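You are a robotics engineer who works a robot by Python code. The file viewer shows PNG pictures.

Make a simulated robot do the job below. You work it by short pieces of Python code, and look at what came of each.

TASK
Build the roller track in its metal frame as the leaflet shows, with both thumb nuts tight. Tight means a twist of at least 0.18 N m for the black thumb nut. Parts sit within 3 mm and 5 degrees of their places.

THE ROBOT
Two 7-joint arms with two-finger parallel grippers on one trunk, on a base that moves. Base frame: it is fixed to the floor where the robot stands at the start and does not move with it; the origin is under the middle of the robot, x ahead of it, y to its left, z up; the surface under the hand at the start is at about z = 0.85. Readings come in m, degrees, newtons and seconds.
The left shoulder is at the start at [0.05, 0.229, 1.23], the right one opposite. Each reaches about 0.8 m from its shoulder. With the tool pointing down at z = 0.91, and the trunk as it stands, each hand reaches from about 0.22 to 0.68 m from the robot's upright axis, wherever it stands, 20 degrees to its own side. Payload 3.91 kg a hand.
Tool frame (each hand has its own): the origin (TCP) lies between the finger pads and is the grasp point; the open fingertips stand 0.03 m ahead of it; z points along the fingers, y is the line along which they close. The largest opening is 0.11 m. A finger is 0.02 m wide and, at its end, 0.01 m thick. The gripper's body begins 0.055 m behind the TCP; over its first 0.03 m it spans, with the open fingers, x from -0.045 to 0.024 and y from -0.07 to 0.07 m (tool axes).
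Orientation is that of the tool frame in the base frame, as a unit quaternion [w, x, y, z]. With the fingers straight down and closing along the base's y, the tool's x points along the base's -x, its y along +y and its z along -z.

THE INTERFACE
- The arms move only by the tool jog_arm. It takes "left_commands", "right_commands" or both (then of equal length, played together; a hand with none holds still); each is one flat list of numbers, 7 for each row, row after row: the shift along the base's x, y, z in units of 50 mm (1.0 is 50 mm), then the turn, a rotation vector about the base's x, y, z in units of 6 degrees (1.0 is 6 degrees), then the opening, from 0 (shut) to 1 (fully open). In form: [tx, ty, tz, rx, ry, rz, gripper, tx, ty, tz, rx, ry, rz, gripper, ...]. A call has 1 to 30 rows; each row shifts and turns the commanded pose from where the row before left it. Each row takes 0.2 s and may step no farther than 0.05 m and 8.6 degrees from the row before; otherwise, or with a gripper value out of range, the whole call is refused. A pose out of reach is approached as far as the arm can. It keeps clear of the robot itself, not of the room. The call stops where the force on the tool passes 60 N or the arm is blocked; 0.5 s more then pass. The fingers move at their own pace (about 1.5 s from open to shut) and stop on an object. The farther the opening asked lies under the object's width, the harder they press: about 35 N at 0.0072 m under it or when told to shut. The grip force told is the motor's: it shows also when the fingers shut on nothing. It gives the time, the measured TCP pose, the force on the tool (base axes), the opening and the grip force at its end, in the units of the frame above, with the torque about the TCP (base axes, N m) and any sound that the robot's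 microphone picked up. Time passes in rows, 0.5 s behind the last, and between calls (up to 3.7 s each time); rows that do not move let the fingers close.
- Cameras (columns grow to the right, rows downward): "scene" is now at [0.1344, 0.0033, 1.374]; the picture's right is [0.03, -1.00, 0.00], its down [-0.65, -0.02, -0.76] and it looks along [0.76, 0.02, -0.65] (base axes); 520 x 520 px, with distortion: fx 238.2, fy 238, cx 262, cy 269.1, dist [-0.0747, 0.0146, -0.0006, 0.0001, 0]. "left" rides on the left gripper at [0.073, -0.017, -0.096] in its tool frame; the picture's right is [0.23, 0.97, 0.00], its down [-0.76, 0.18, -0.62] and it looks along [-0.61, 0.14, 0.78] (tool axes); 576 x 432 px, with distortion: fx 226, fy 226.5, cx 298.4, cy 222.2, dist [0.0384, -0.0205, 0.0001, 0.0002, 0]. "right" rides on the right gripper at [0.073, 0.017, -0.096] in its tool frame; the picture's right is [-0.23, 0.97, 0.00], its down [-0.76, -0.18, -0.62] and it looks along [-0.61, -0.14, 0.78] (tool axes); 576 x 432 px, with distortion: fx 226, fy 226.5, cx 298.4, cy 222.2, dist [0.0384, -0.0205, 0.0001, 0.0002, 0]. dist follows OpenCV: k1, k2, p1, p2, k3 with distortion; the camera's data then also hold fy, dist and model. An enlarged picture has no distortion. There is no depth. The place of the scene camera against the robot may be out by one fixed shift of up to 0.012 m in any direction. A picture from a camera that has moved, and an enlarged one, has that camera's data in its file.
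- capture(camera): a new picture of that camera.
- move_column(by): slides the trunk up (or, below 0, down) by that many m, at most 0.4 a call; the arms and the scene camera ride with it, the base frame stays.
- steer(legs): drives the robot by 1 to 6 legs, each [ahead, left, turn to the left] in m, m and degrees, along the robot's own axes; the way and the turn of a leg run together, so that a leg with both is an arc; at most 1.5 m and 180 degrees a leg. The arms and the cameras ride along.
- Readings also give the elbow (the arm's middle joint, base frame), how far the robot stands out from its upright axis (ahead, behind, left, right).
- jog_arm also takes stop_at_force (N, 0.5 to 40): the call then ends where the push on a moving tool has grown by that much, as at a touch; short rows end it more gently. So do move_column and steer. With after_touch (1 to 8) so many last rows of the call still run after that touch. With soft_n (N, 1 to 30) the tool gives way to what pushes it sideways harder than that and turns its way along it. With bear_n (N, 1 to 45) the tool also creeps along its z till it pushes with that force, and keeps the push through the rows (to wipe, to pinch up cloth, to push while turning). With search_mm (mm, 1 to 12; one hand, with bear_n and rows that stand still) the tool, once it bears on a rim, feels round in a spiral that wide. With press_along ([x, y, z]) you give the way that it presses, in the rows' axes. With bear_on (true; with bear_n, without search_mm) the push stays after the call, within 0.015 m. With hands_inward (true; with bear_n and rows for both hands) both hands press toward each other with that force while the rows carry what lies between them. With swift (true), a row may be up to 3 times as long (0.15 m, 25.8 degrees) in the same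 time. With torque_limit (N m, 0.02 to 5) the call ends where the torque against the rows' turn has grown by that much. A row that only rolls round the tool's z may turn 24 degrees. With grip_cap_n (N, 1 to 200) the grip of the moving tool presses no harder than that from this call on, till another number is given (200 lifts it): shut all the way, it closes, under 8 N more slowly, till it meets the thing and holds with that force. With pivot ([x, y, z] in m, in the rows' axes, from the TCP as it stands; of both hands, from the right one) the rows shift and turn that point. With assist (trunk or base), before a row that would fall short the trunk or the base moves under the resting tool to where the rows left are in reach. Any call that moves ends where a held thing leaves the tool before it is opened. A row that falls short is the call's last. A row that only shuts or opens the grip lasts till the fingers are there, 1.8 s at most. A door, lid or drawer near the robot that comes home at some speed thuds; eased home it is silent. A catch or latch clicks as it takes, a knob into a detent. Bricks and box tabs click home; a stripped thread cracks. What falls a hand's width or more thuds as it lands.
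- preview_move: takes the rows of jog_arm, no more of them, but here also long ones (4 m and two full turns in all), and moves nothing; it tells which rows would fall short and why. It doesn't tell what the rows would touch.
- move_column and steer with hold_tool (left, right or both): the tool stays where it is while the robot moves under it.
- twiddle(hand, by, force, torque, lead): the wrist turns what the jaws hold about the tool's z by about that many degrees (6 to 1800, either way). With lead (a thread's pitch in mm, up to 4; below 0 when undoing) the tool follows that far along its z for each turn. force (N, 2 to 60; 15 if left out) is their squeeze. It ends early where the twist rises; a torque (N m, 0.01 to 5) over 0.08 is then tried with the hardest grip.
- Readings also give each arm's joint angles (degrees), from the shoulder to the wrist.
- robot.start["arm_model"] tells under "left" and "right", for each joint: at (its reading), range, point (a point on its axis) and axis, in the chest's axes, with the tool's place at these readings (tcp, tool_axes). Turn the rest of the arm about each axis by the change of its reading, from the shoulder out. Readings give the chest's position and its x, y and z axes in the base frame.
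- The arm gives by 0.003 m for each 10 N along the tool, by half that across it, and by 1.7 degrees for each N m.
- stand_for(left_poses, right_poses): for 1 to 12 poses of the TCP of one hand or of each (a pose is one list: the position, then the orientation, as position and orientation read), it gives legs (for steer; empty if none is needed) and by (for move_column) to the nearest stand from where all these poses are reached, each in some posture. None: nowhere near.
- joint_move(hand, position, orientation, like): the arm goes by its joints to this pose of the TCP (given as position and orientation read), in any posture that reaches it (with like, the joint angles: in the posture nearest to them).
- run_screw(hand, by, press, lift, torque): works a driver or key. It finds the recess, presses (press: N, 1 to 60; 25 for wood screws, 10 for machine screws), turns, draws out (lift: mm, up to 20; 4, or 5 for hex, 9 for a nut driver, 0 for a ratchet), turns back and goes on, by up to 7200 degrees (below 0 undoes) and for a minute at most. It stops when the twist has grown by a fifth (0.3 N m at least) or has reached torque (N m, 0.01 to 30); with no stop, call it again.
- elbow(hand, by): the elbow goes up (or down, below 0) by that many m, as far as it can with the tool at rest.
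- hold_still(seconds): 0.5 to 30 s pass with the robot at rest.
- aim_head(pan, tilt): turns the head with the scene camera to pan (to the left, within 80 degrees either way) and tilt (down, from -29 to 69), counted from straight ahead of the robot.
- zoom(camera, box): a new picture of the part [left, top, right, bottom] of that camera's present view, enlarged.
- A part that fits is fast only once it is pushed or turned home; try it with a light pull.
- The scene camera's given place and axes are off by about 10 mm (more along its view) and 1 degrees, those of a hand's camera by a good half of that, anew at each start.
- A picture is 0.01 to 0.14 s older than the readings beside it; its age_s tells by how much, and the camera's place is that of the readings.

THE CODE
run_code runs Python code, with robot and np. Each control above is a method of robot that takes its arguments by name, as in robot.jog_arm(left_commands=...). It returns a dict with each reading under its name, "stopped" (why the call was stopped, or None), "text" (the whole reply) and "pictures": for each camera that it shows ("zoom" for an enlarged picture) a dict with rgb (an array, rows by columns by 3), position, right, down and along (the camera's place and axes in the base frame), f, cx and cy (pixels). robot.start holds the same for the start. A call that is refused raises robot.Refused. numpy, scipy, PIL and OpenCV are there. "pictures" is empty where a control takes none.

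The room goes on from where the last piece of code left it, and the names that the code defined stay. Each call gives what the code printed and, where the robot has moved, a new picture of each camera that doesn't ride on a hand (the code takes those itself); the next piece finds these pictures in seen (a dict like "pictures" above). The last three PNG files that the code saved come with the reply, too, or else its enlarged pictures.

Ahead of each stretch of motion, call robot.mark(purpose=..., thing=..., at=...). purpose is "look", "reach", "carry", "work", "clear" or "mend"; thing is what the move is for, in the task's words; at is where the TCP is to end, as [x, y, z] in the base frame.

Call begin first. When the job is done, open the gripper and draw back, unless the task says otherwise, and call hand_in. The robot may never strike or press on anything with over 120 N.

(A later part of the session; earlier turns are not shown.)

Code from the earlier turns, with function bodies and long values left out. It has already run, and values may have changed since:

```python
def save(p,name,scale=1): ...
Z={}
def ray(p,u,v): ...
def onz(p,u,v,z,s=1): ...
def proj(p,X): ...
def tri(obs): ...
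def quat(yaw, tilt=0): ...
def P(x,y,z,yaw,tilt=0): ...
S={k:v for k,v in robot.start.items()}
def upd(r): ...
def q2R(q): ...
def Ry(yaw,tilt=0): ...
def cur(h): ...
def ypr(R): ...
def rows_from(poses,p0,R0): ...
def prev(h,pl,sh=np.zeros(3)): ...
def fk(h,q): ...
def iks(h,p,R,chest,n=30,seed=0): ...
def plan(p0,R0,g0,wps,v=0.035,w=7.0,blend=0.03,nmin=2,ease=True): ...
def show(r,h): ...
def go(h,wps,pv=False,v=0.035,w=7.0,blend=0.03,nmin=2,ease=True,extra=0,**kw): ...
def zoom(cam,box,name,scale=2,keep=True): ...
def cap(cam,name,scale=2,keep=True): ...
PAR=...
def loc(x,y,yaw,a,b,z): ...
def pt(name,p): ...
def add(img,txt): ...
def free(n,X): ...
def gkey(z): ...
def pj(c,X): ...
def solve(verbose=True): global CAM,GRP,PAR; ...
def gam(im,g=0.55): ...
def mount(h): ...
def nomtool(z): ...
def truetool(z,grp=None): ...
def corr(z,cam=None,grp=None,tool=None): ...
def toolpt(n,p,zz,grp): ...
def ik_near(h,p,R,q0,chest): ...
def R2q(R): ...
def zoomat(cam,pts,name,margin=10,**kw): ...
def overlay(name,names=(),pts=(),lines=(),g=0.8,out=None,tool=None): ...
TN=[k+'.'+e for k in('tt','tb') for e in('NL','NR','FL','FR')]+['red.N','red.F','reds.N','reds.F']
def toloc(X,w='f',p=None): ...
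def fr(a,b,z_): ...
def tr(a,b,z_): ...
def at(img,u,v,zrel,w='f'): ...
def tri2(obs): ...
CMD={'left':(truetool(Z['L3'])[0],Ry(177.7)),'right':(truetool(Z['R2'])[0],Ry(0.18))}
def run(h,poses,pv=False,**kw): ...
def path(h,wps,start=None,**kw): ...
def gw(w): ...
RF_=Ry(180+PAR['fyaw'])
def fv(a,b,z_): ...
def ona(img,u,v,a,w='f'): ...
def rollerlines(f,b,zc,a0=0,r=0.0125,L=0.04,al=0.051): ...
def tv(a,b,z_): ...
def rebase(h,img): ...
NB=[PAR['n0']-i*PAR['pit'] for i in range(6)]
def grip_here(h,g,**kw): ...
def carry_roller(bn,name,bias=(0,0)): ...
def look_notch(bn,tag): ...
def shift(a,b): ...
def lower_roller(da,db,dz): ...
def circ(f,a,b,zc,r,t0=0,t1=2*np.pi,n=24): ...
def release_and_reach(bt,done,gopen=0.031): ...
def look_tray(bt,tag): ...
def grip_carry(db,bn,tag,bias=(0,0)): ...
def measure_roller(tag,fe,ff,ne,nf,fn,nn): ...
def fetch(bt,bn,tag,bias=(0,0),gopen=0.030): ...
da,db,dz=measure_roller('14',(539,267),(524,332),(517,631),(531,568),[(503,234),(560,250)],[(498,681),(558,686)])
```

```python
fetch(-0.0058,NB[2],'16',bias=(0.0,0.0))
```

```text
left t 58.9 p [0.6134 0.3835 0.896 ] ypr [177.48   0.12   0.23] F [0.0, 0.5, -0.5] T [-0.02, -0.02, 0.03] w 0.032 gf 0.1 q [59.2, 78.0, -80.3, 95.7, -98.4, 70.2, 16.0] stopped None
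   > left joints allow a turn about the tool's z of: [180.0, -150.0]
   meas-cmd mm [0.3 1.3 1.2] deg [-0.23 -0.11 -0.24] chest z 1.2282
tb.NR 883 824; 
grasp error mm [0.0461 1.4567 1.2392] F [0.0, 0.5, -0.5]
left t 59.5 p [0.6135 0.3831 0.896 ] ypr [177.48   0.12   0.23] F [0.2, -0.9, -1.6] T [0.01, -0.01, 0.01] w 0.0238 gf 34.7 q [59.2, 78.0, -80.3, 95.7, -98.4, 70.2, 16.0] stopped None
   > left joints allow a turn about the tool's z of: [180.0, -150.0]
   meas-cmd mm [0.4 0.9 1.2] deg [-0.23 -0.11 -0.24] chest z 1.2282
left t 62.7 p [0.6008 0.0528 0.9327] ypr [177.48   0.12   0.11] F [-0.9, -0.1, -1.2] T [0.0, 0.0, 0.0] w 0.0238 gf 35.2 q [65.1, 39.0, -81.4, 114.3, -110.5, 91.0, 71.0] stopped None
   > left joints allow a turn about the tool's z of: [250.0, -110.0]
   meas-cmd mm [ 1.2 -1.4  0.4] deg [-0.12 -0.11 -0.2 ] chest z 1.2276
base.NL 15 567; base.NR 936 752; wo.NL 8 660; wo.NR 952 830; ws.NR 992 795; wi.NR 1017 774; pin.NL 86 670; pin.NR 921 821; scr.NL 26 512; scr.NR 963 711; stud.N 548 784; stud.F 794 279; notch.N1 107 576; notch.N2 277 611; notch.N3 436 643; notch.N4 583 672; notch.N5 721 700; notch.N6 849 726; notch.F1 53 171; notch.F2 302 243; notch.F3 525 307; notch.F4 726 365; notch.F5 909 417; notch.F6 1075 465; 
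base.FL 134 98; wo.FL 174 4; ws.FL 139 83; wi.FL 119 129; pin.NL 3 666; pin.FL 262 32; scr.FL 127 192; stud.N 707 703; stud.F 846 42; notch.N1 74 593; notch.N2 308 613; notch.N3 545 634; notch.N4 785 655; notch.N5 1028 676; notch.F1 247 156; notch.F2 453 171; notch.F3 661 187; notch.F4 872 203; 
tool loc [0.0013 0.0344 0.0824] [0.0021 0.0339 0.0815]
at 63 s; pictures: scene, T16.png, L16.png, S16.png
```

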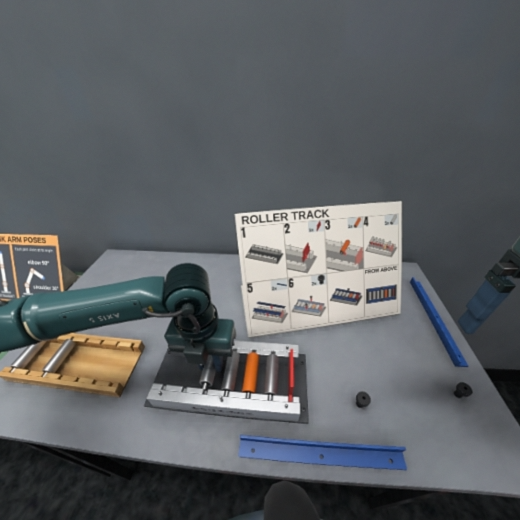

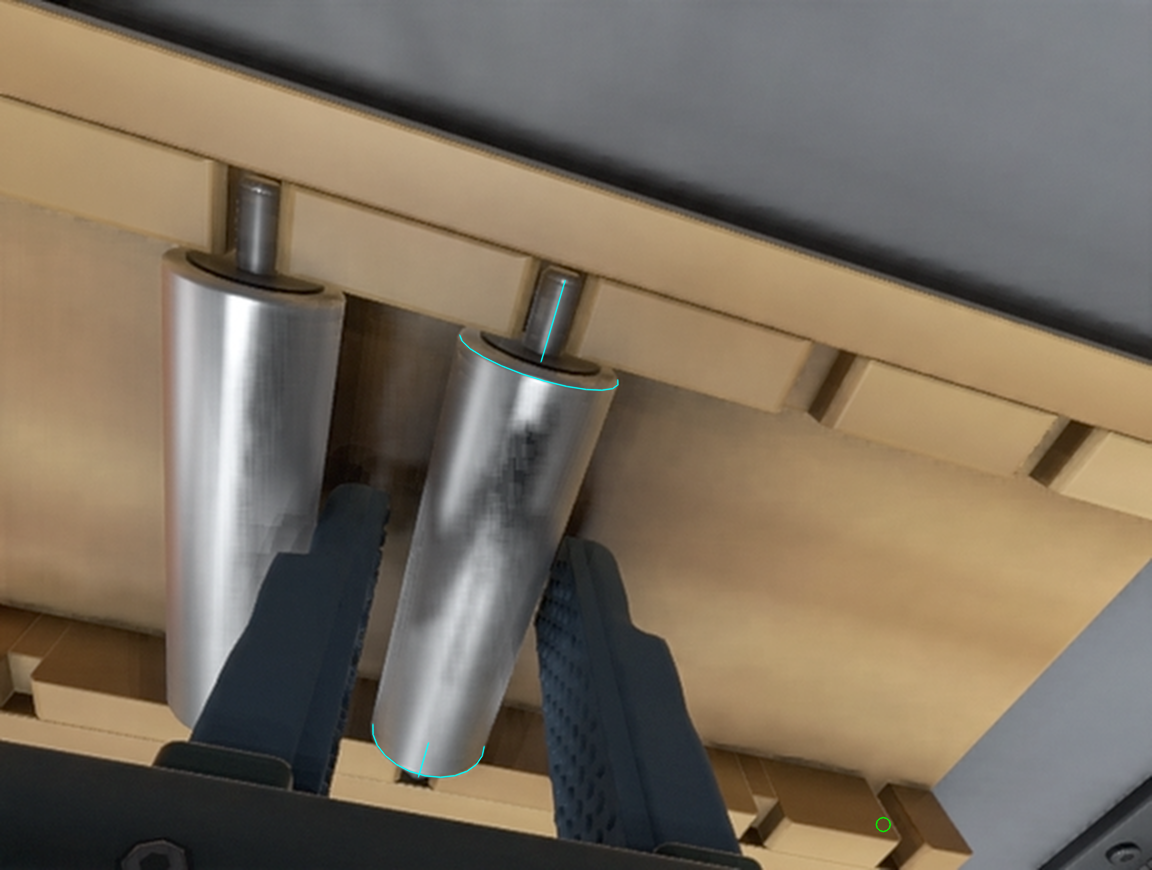

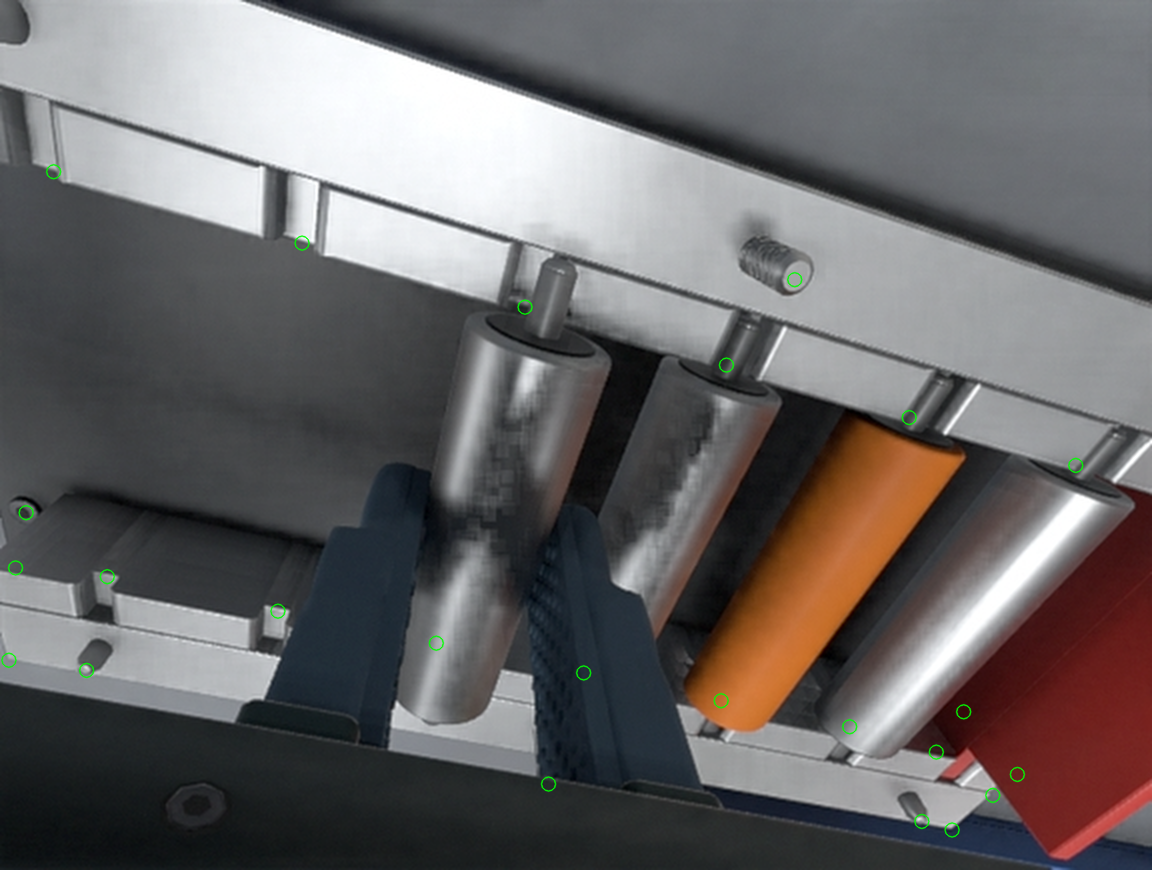

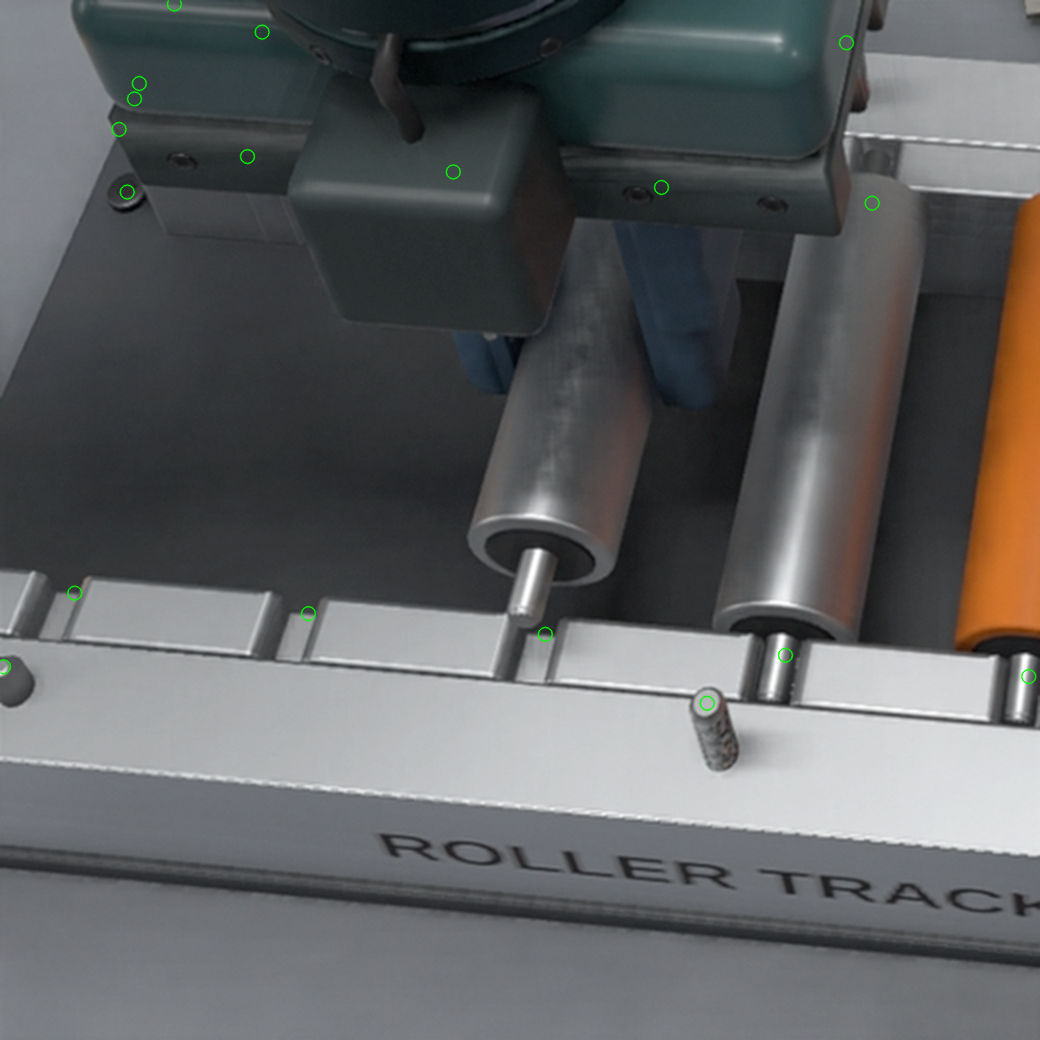

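```python
def measure_roller(tag,fe,ff,ne,nf,fn,nn,hold=0.022):
    t=toloc(truetool(Z['L'+tag])[0]); zc=t[2]-hold
    A=[at('L'+tag,*fe,zc),at('L'+tag,*ff,zc),at('S'+tag,*ne,zc),at('S'+tag,*nf,zc)]
    Nf=(at('L'+tag,*fn[0],PAR['zw'])+at('L'+tag,*fn[1],PAR['zw']))/2; Nn=(at('S'+tag,*nn[0],PAR['zw'])+at('S'+tag,*nn[1],PAR['zw']))/2
    print('tool',t,'\nroller',*A,'\nnotch',Nf,Nn)
    daF=(Nf[0]-0.0524)-((A[0][0]-0.0512)+(A[1][0]-0.0411))/2; daN=(Nn[0]+0.0524)-((A[2][0]+0.0512)+(A[3][0]+0.0411))/2
    dbF=Nf[1]-A[0][1]; dbN=Nn[1]-A[2][1]
    print('da',daF,daN,'db',dbF,dbN); return (2*daF+daN)/3+0.0006,(dbF+dbN)/2-0.0005,zc-0.0398
add('L16','stud.F 795 275;notch.F2 301 239;notch.N1 105 573;pin.NL 85 668;scr.NL 24 509;pin.NR 921 819;wo.NR 952 828'); solve(False)
da,db,dz=measure_roller('16',(561,265),(544,331),(523,620),(540,557),[(513,242),(573,259)],[(494,677),(553,682)],hold=0.023)
print(da,db,dz)
assert abs(da)<0.003 and abs(db)<0.004
r=lower_roller(da,db,dz+0.0012); look_notch(NB[2],'17')
```

```text
tool [0.0016 0.0337 0.0817] 
roller [0.0527 0.0338 0.0587] [0.043  0.0335 0.0587] [-0.049   0.034   0.0587] [-0.0388  0.034   0.0587] 
notch [0.0522 0.0356 0.0437] [-0.0524  0.0356  0.0437]
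da -0.0019479931351206806 -0.002285249202484848 db 0.0017822658841573427 0.0015443737847548045
-0.00146041182424207 0.0011633198344560736 0.018863736647279104
left t 64.6 p [0.5992 0.0549 0.9129] ypr [177.48   0.12   0.34] F [0.3, -2.5, 0.2] T [-0.05, 0.05, 0.01] w 0.0238 gf 35.2 q [63.1, 39.5, -82.5, 113.4, -112.8, 88.7, 70.1] stopped None
   > left joints allow a turn about the tool's z of: [250.0, -120.0]
   meas-cmd mm [ 1.1 -0.5  0.7] deg [-0.35 -0.11 -0.2 ] chest z 1.2276
tool loc [-0.0004  0.0364  0.0627]
base.NL 23 536; base.NR 876 696; wo.NL 13 629; wo.NR 897 774; ws.NR 937 744; wi.NR 961 726; pin.NL 85 641; pin.NR 872 770; scr.NL 31 486; scr.NR 904 662; stud.N 526 744; stud.F 792 271; notch.N1 105 551; notch.N2 268 582; notch.N3 419 610; notch.N4 558 636; notch.N5 686 660; notch.N6 806 683; notch.F1 37 162; notch.F2 288 233; notch.F3 509 296; notch.F4 705 351; notch.F5 880 401; notch.F6 1038 446; 
base.FL 133 98; wo.FL 173 4; ws.FL 138 83; wi.FL 118 129; pin.NL 2 666; pin.FL 261 32; scr.FL 126 192; stud.N 705 702; stud.F 845 42; notch.N1 73 593; notch.N2 307 613; notch.N3 544 634; notch.N4 784 655; notch.N5 1027 676; notch.F1 246 156; notch.F2 452 171; notch.F3 660 187; notch.F4 871 203; 
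tool loc [-0.0004  0.0364  0.0627] [-0.0001  0.0364  0.0627]
at 65 s; pictures: scene, L17.png, S17.png
```

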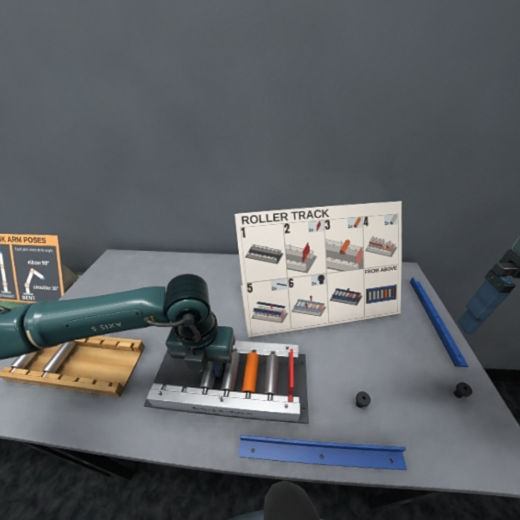

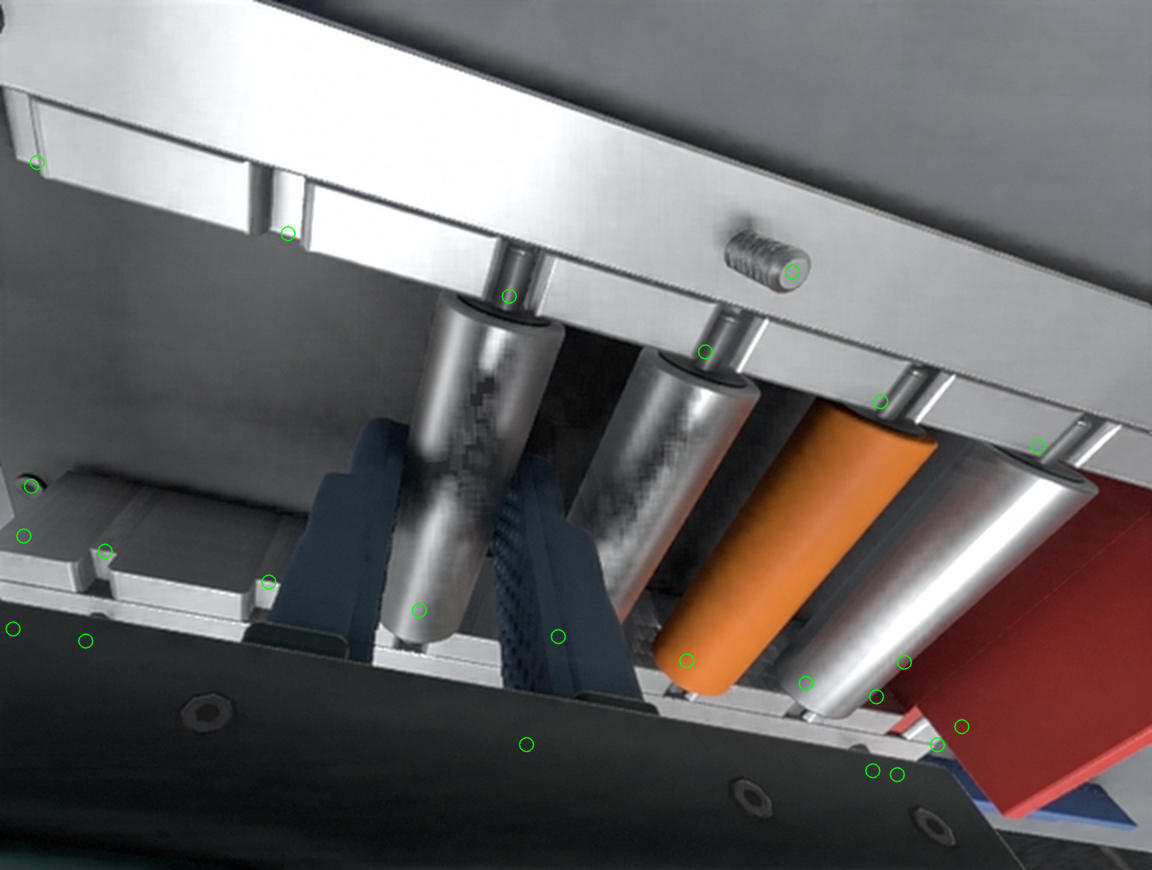

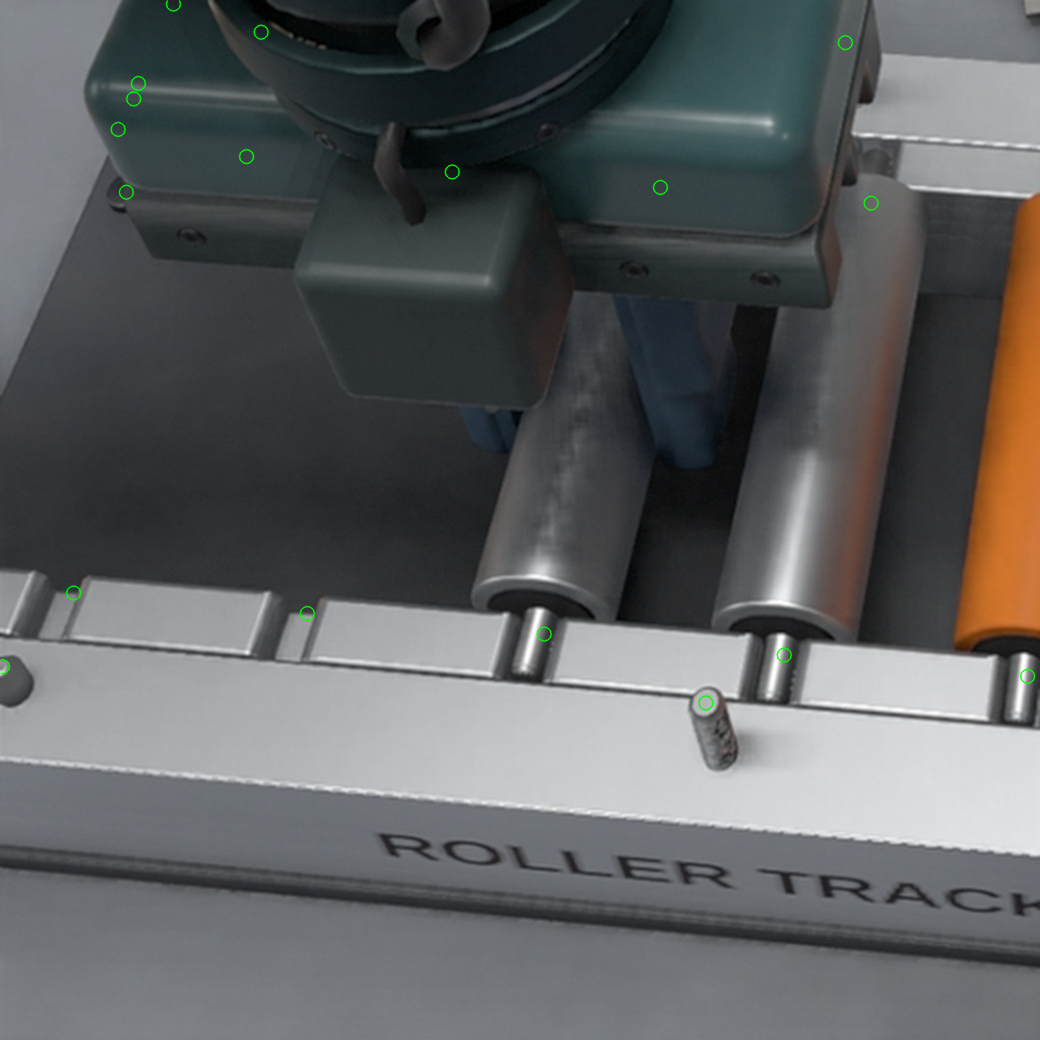

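```python
CMD['left']=(CMD['left'][0]+fv(0.0003,0.0007,0.0007),RF_)
fetch(0.0362,NB[1],'18',bias=(-0.0005,0.0015))
```

```text
left t 69.2 p [0.6151 0.425  0.8946] ypr [177.48   0.11  -0.23] F [0.0, -0.6, -0.3] T [0.01, -0.06, 0.0] w 0.0315 gf 0.0 q [55.2, 78.7, -75.5, 89.1, -96.7, 70.1, 7.9] stopped None
   > left joints allow a turn about the tool's z of: [180.0, -160.0]
   meas-cmd mm [ 0.2  0.8 -0.1] deg [ 0.23 -0.12 -0.24] chest z 1.2295
tb.NR 1010 847; 
grasp error mm [ 0.1835  0.2102 -0.244 ] F [0.0, -0.6, -0.3]
left t 69.7 p [0.6139 0.4234 0.8947] ypr [177.48   0.11  -0.23] F [0.1, -0.2, 0.0] T [0.02, -0.04, 0.01] w 0.0236 gf 35.2 q [55.1, 78.9, -75.5, 89.2, -96.7, 70.0, 8.0] stopped None
   > left joints allow a turn about the tool's z of: [180.0, -160.0]
   meas-cmd mm [-1.  -0.8 -0. ] deg [ 0.23 -0.12 -0.24] chest z 1.2295
left t 72.9 p [0.6008 0.0988 0.931 ] ypr [177.48  -0.22   0.23] F [-0.2, -0.5, -1.1] T [0.03, 0.01, 0.03] w 0.0236 gf 34.8 q [64.6, 47.4, -80.8, 116.3, -109.3, 88.7, 65.1] stopped None
   > left joints allow a turn about the tool's z of: [240.0, -110.0]
   meas-cmd mm [-0.1  1.2 -1.2] deg [-0.22  0.23 -0.2 ] chest z 1.2291
base.NL 143 585; base.NR 996 755; wo.NL 163 677; wo.NR 1027 833; ws.NL 160 626; ws.NR 1073 801; ws.FL 137 121; wi.NL 159 595; wi.NR 1100 781; wi.FL 141 198; pin.NL 246 688; pin.NR 1008 826; pin.FL 286 106; scr.NL 165 534; scr.NR 1030 718; scr.FL 151 119; stud.N 674 794; stud.F 1020 344; notch.N1 265 599; notch.N2 420 631; notch.N3 565 660; notch.N4 699 687; notch.N5 825 713; notch.N6 943 737; notch.F1 296 235; notch.F2 515 299; notch.F3 713 356; notch.F4 892 408; notch.F5 1055 455; 
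base.NL 51 859; base.FL 374 124; wo.NL 91 764; wo.FL 414 30; ws.NL 142 647; ws.FL 379 109; wi.NL 169 586; wi.FL 359 154; pin.NL 245 688; pin.FL 501 58; scr.NL 153 715; scr.FL 367 216; stud.N 942 724; notch.N1 315 615; notch.N2 547 635; notch.N3 782 655; notch.N4 1020 676; notch.F1 486 181; notch.F2 690 197; notch.F3 897 212; 
tool loc [-0.0006  0.0803  0.0808] [-0.0002  0.0803  0.0811]
at 73 s; pictures: scene, T18.png, L18.png, S18.png
```

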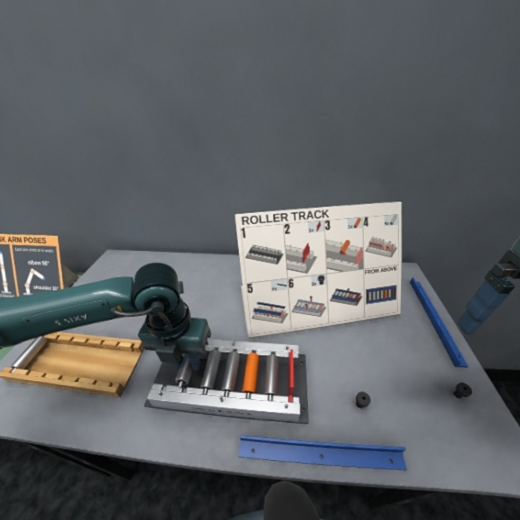

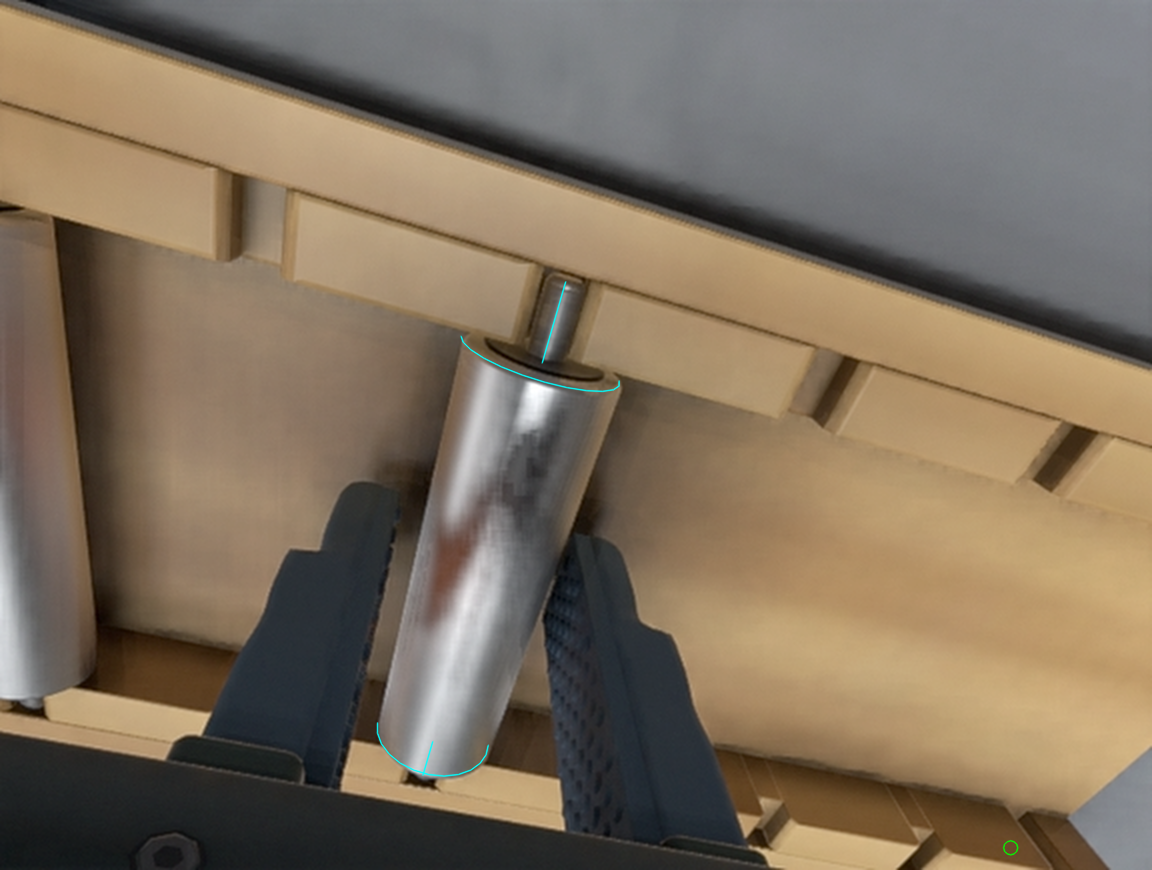

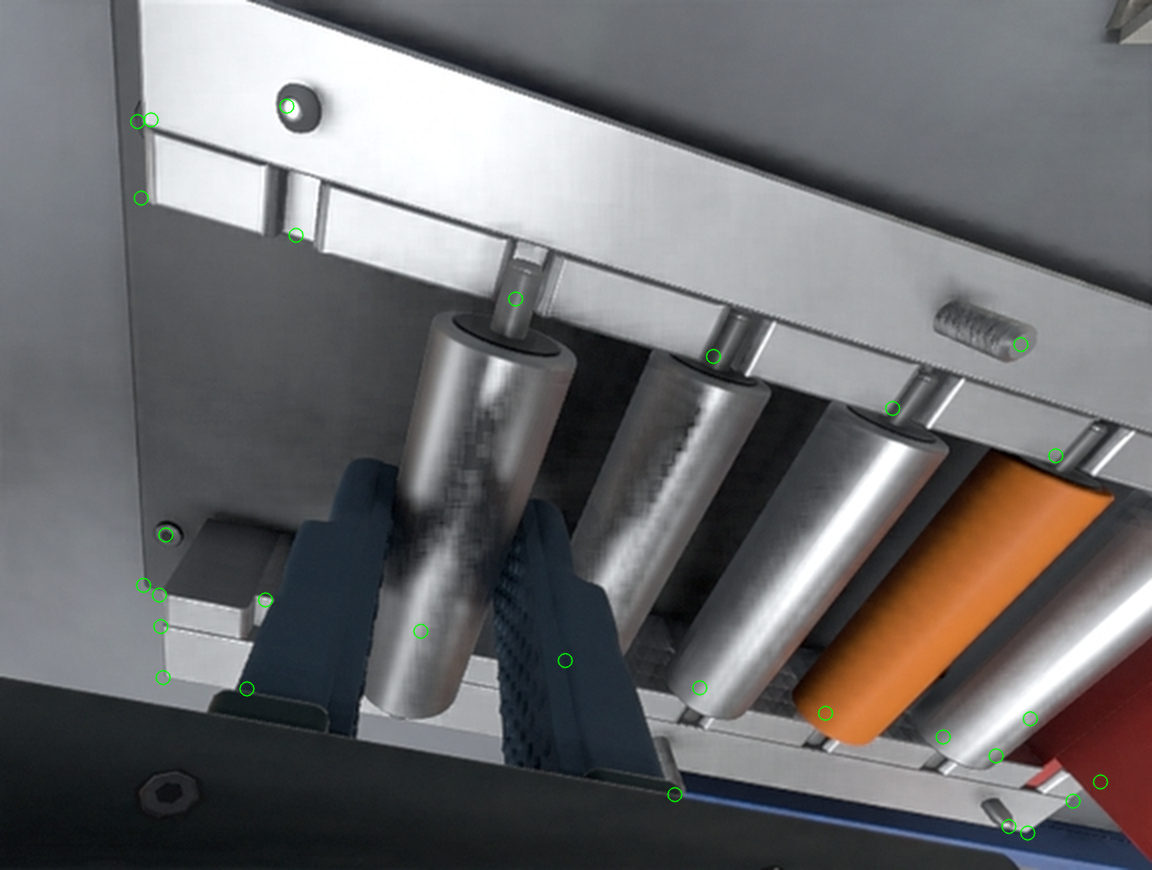

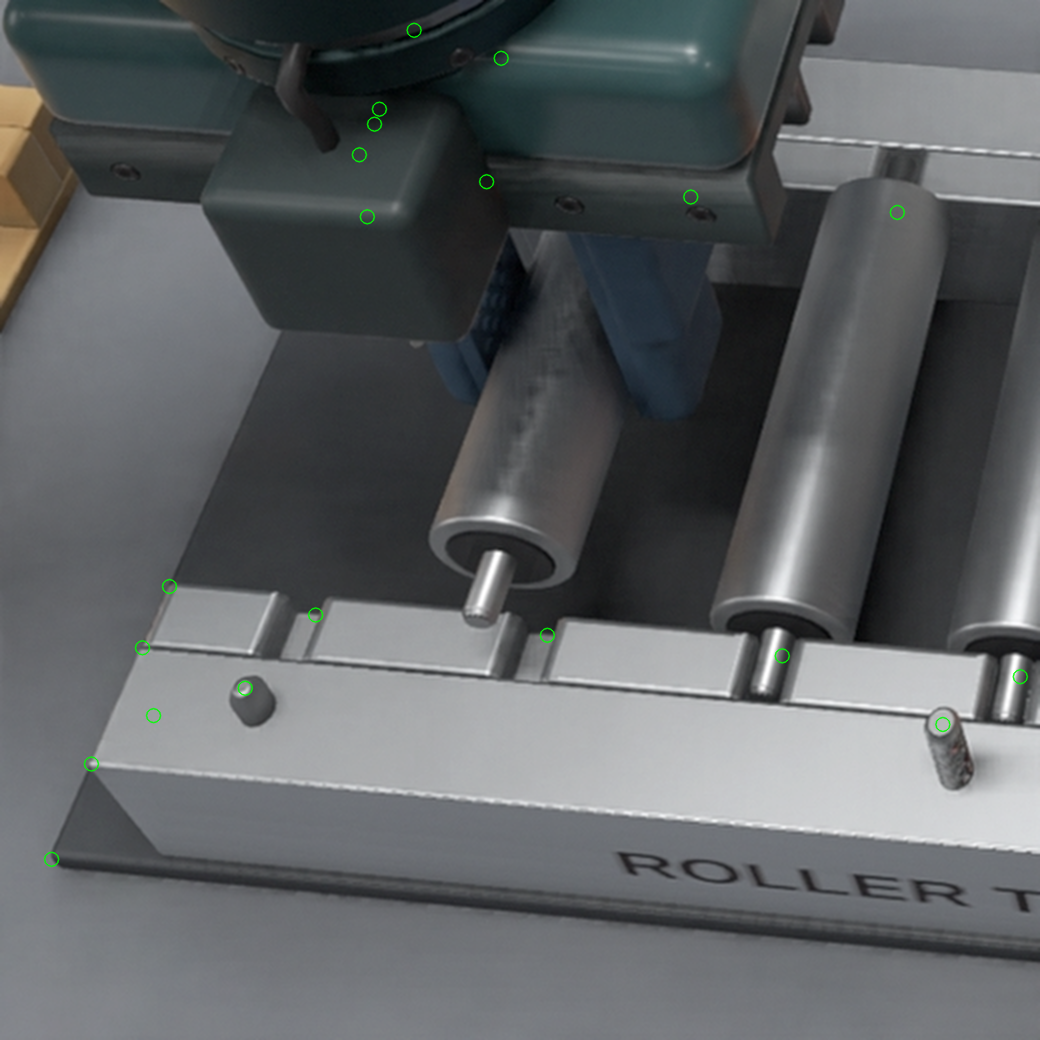

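```python
add('L18','stud.F 1022 345;pin.FL 291 109;ws.FL 144 126;wi.FL 148 202;notch.F1 300 238;scr.NL 168 534;wo.NL 165 678;base.NL 145 586;pin.NR 1009 826;wo.NR 1029 832')
add('S18','base.NL 52 860;wo.NL 91 764;ws.NL 142 647;wi.NL 169 586;pin.NL 245 688;stud.N 943 723'); solve(False)
da,db,dz=measure_roller('18',(527,265),(510,331),(477,618),(500,558),[(507,238),(566,256)],[(490,673),(549,678)],hold=0.0218)
print(da,db,dz)
assert abs(da)<0.003 and abs(db)<0.004
r=lower_roller(da,db,dz+0.0012); look_notch(NB[1],'19')
```

```text
tool [0.0001 0.081  0.0814] 
roller [0.0513 0.0809 0.0596] [0.0415 0.0806 0.0596] [-0.0495  0.0822  0.0596] [-0.0396  0.0819  0.0596] 
notch [0.0523 0.0781 0.0437] [-0.0518  0.0778  0.0437]
da -0.0003394116843900667 -0.0010399541010312138 db -0.002832340534177996 -0.004403106932274595
2.7074176729550894e-05 -0.004117723733226296 0.019810421516192153
Traceback (most recent call last):
  File "code42", line 6, in <module>
    assert abs(da)<0.003 and abs(db)<0.004
           ^^^^^^^^^^^^^^^^^^^^^^^^^^^^^^^
AssertionError
at 73 s; pictures: none, as the robot has not moved
```

```python
r=lower_roller(0.0001,-0.0035,dz+0.0012); look_notch(NB[1],'19')
```

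```text
left t 75.2 p [0.6017 0.0959 0.9121] ypr [177.59  -0.12  -0.34] F [0.1, 3.0, 2.0] T [0.07, -0.1, -0.02] w 0.0236 gf 35.1 q [62.7, 46.0, -82.2, 114.5, -112.0, 87.1, 65.2] stopped stopped in row 7 (left hand): the force on the tool changed by as much as was asked; the commanded pose now lies on the row's line, as far along as the tool got
   > left joints allow a turn about the tool's z of: [240.0, -110.0]
   > stopped in row 7 (left hand): the force on the tool changed by as much as was asked; the commanded pose now lies on the row's line, as far along as the tool got
   meas-cmd mm [0.9 1.8 0.9] deg [ 0.35  0.11 -0.09] chest z 1.2291
tool loc [0.0004 0.0775 0.0619]
base.NL 165 559; base.NR 971 717; wo.NL 177 653; wo.NR 1005 797; ws.NL 172 607; ws.NR 1050 770; ws.FL 121 120; wi.NL 169 579; wi.NR 1078 753; wi.FL 129 198; pin.NL 255 667; pin.NR 989 795; pin.FL 269 103; scr.NL 184 513; scr.NR 1006 685; scr.FL 153 118; stud.N 669 770; stud.F 1034 352; notch.N1 274 581; notch.N2 424 611; notch.N3 564 638; notch.N4 694 664; notch.N5 814 688; notch.N6 927 710; notch.F1 291 234; notch.F2 513 298; notch.F3 711 355; notch.F4 889 406; notch.F5 1050 452; 
base.NL 52 858; base.FL 375 123; wo.NL 92 763; wo.FL 415 29; ws.NL 143 647; ws.FL 380 108; wi.NL 170 585; wi.FL 360 154; pin.NL 246 687; pin.FL 502 57; scr.NL 154 715; scr.FL 368 216; stud.N 944 723; notch.N1 316 614; notch.N2 548 634; notch.N3 783 655; notch.N4 1021 675; notch.F1 487 181; notch.F2 691 196; notch.F3 898 211; 
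tool loc [0.0004 0.0775 0.0619] [0.0007 0.077  0.0616]
at 75 s; pictures: scene, L19.png, S19.png
```

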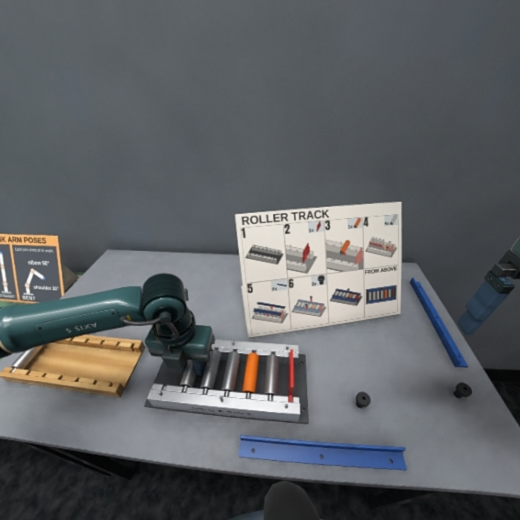

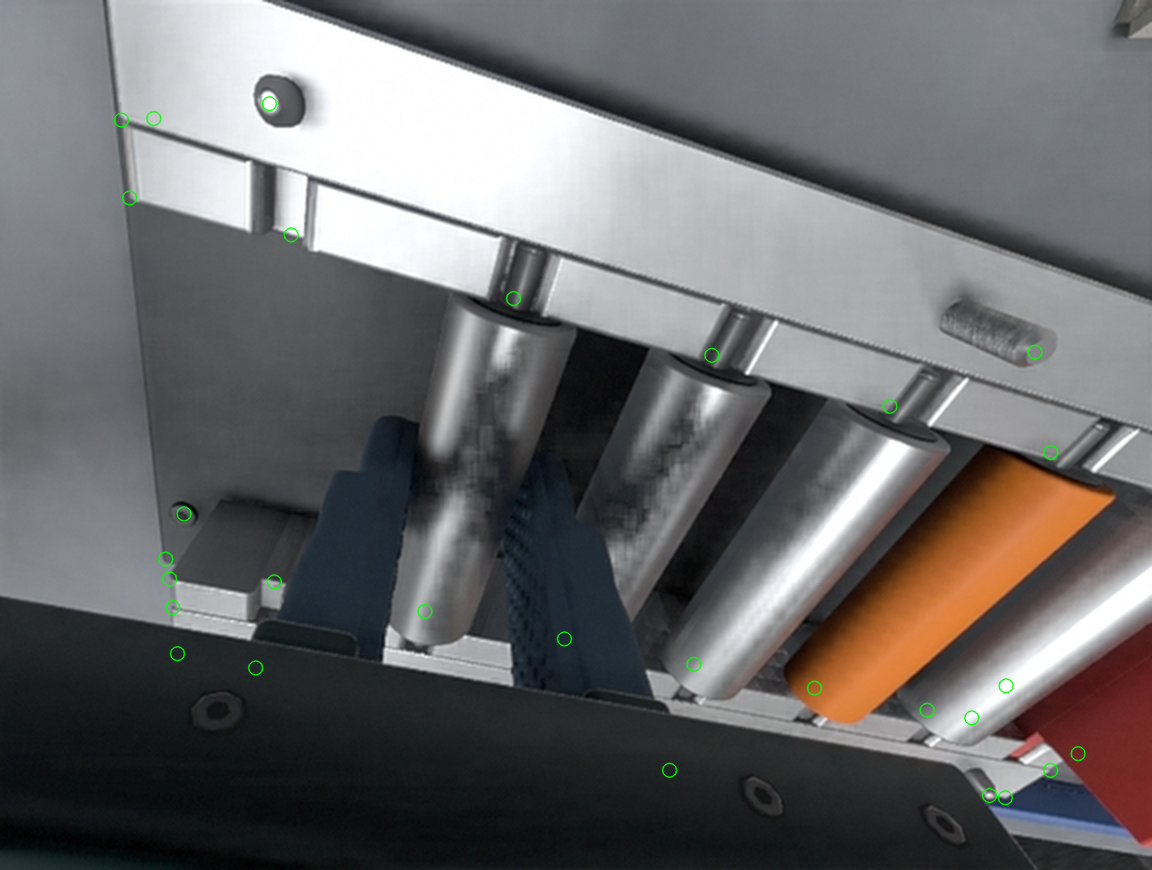

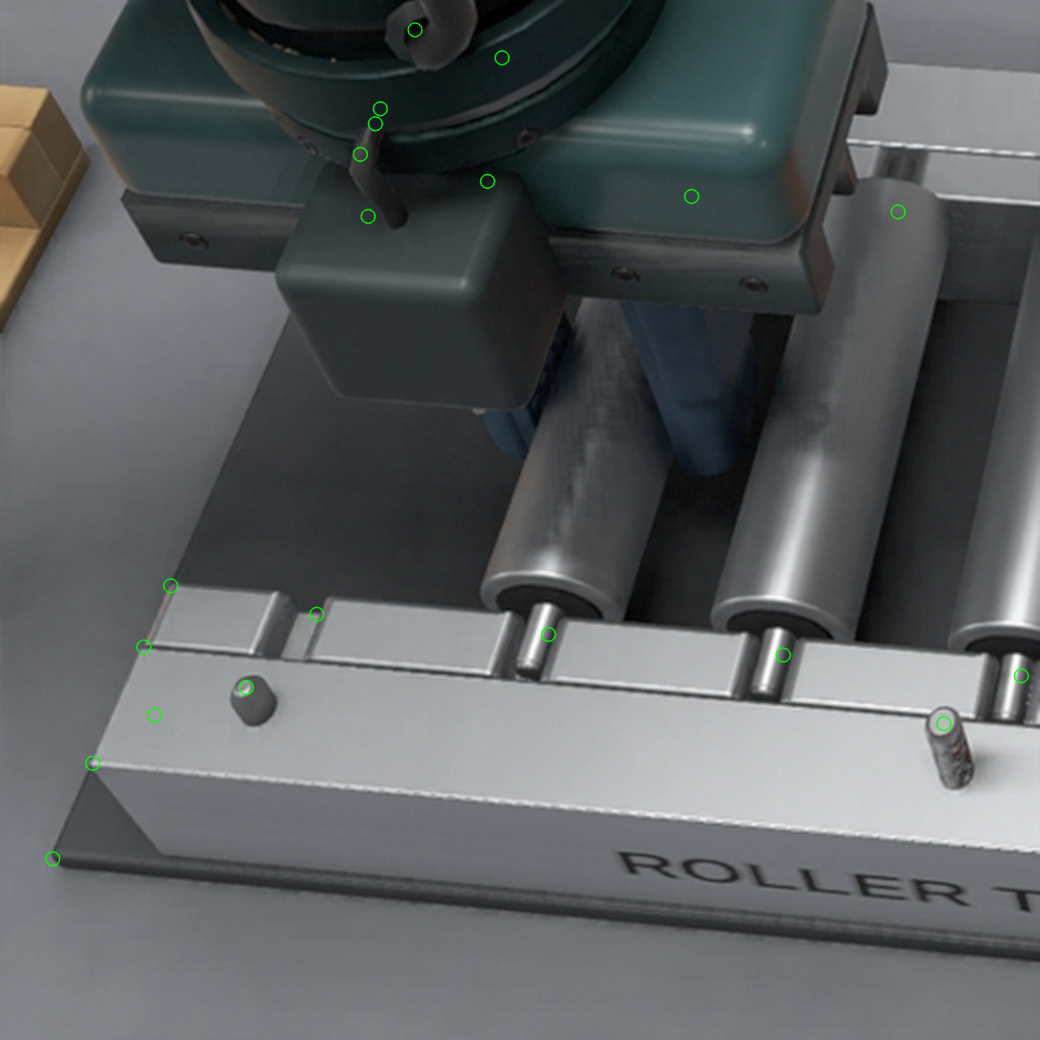

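```python
CMD['left']=(nomtool(Z['L19'])[0]+fv(0,-0.0004,-0.0004),RF_)
fetch(0.1197,NB[0],'20',bias=(-0.0003,0.0))
```

```text
left t 80.1 p [0.6173 0.5067 0.8942] ypr [177.48  -0.01  -0.23] F [0.0, 0.8, 0.5] T [0.0, -0.02, 0.0] w 0.0317 gf 0.0 q [56.9, 77.6, -76.5, 71.6, -90.7, 69.9, -9.2] stopped None
   > left joints allow a turn about the tool's z of: [160.0, -180.0]
   meas-cmd mm [-0.9 -0.9 -0.5] deg [ 0.23 -0.   -0.24] chest z 1.2305
tt.NL 309 785; tt.FL 402 126; tb.NL 330 710; tb.FL 420 126; 
grasp error mm [-0.876  -0.2624 -0.7384] F [0.0, 0.8, 0.5]
left t 80.7 p [0.618  0.5079 0.8941] ypr [177.48  -0.01  -0.34] F [0.1, 0.8, -0.2] T [0.03, -0.01, -0.02] w 0.0238 gf 35.0 q [56.9, 77.6, -76.4, 71.7, -90.8, 70.0, -9.2] stopped None
   > left joints allow a turn about the tool's z of: [160.0, -180.0]
   meas-cmd mm [-0.2  0.3 -0.6] deg [ 0.34 -0.01 -0.24] chest z 1.2305
left t 84.0 p [0.605  0.1379 0.9321] ypr [177.48   0.01   0.23] F [0.6, -0.3, -0.6] T [0.01, -0.01, -0.01] w 0.0238 gf 34.5 q [62.8, 53.6, -78.7, 116.5, -109.0, 87.2, 59.2] stopped None
   > left joints allow a turn about the tool's z of: [230.0, -110.0]
   meas-cmd mm [ 2.3 -0.1 -0.1] deg [-0.23  0.   -0.2 ] chest z 1.2309
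base.NL 282 625; base.NR 1105 789; base.FL 334 32; wo.NL 321 720; wo.NR 1148 868; wo.FL 421 68; ws.NL 328 672; ws.FL 399 212; wi.NL 333 642; wi.FL 388 280; pin.NL 411 733; pin.NR 1137 863; pin.FL 559 205; scr.NL 313 578; scr.NR 1144 753; scr.FL 359 192; stud.N 823 835; notch.N1 429 645; notch.N2 576 675; notch.N3 713 703; notch.N4 841 728; notch.N5 961 752; notch.N6 1074 775; notch.F1 520 310; notch.F2 721 368; notch.F3 903 420; notch.F4 1069 468; 
base.NL 283 866; base.FL 601 137; wo.NL 322 772; wo.FL 641 45; ws.NL 373 657; ws.FL 606 123; wi.NL 399 596; wi.FL 587 168; pin.NL 474 697; pin.FL 727 72; scr.NL 383 724; scr.FL 594 229; notch.N1 544 624; notch.N2 773 644; notch.N3 1005 664; notch.F1 713 195; notch.F2 915 210; 
tool loc [0.002  0.1196 0.0819] [0.002  0.1197 0.0817]
at 84 s; pictures: scene, T20.png, L20.png, S20.png
```

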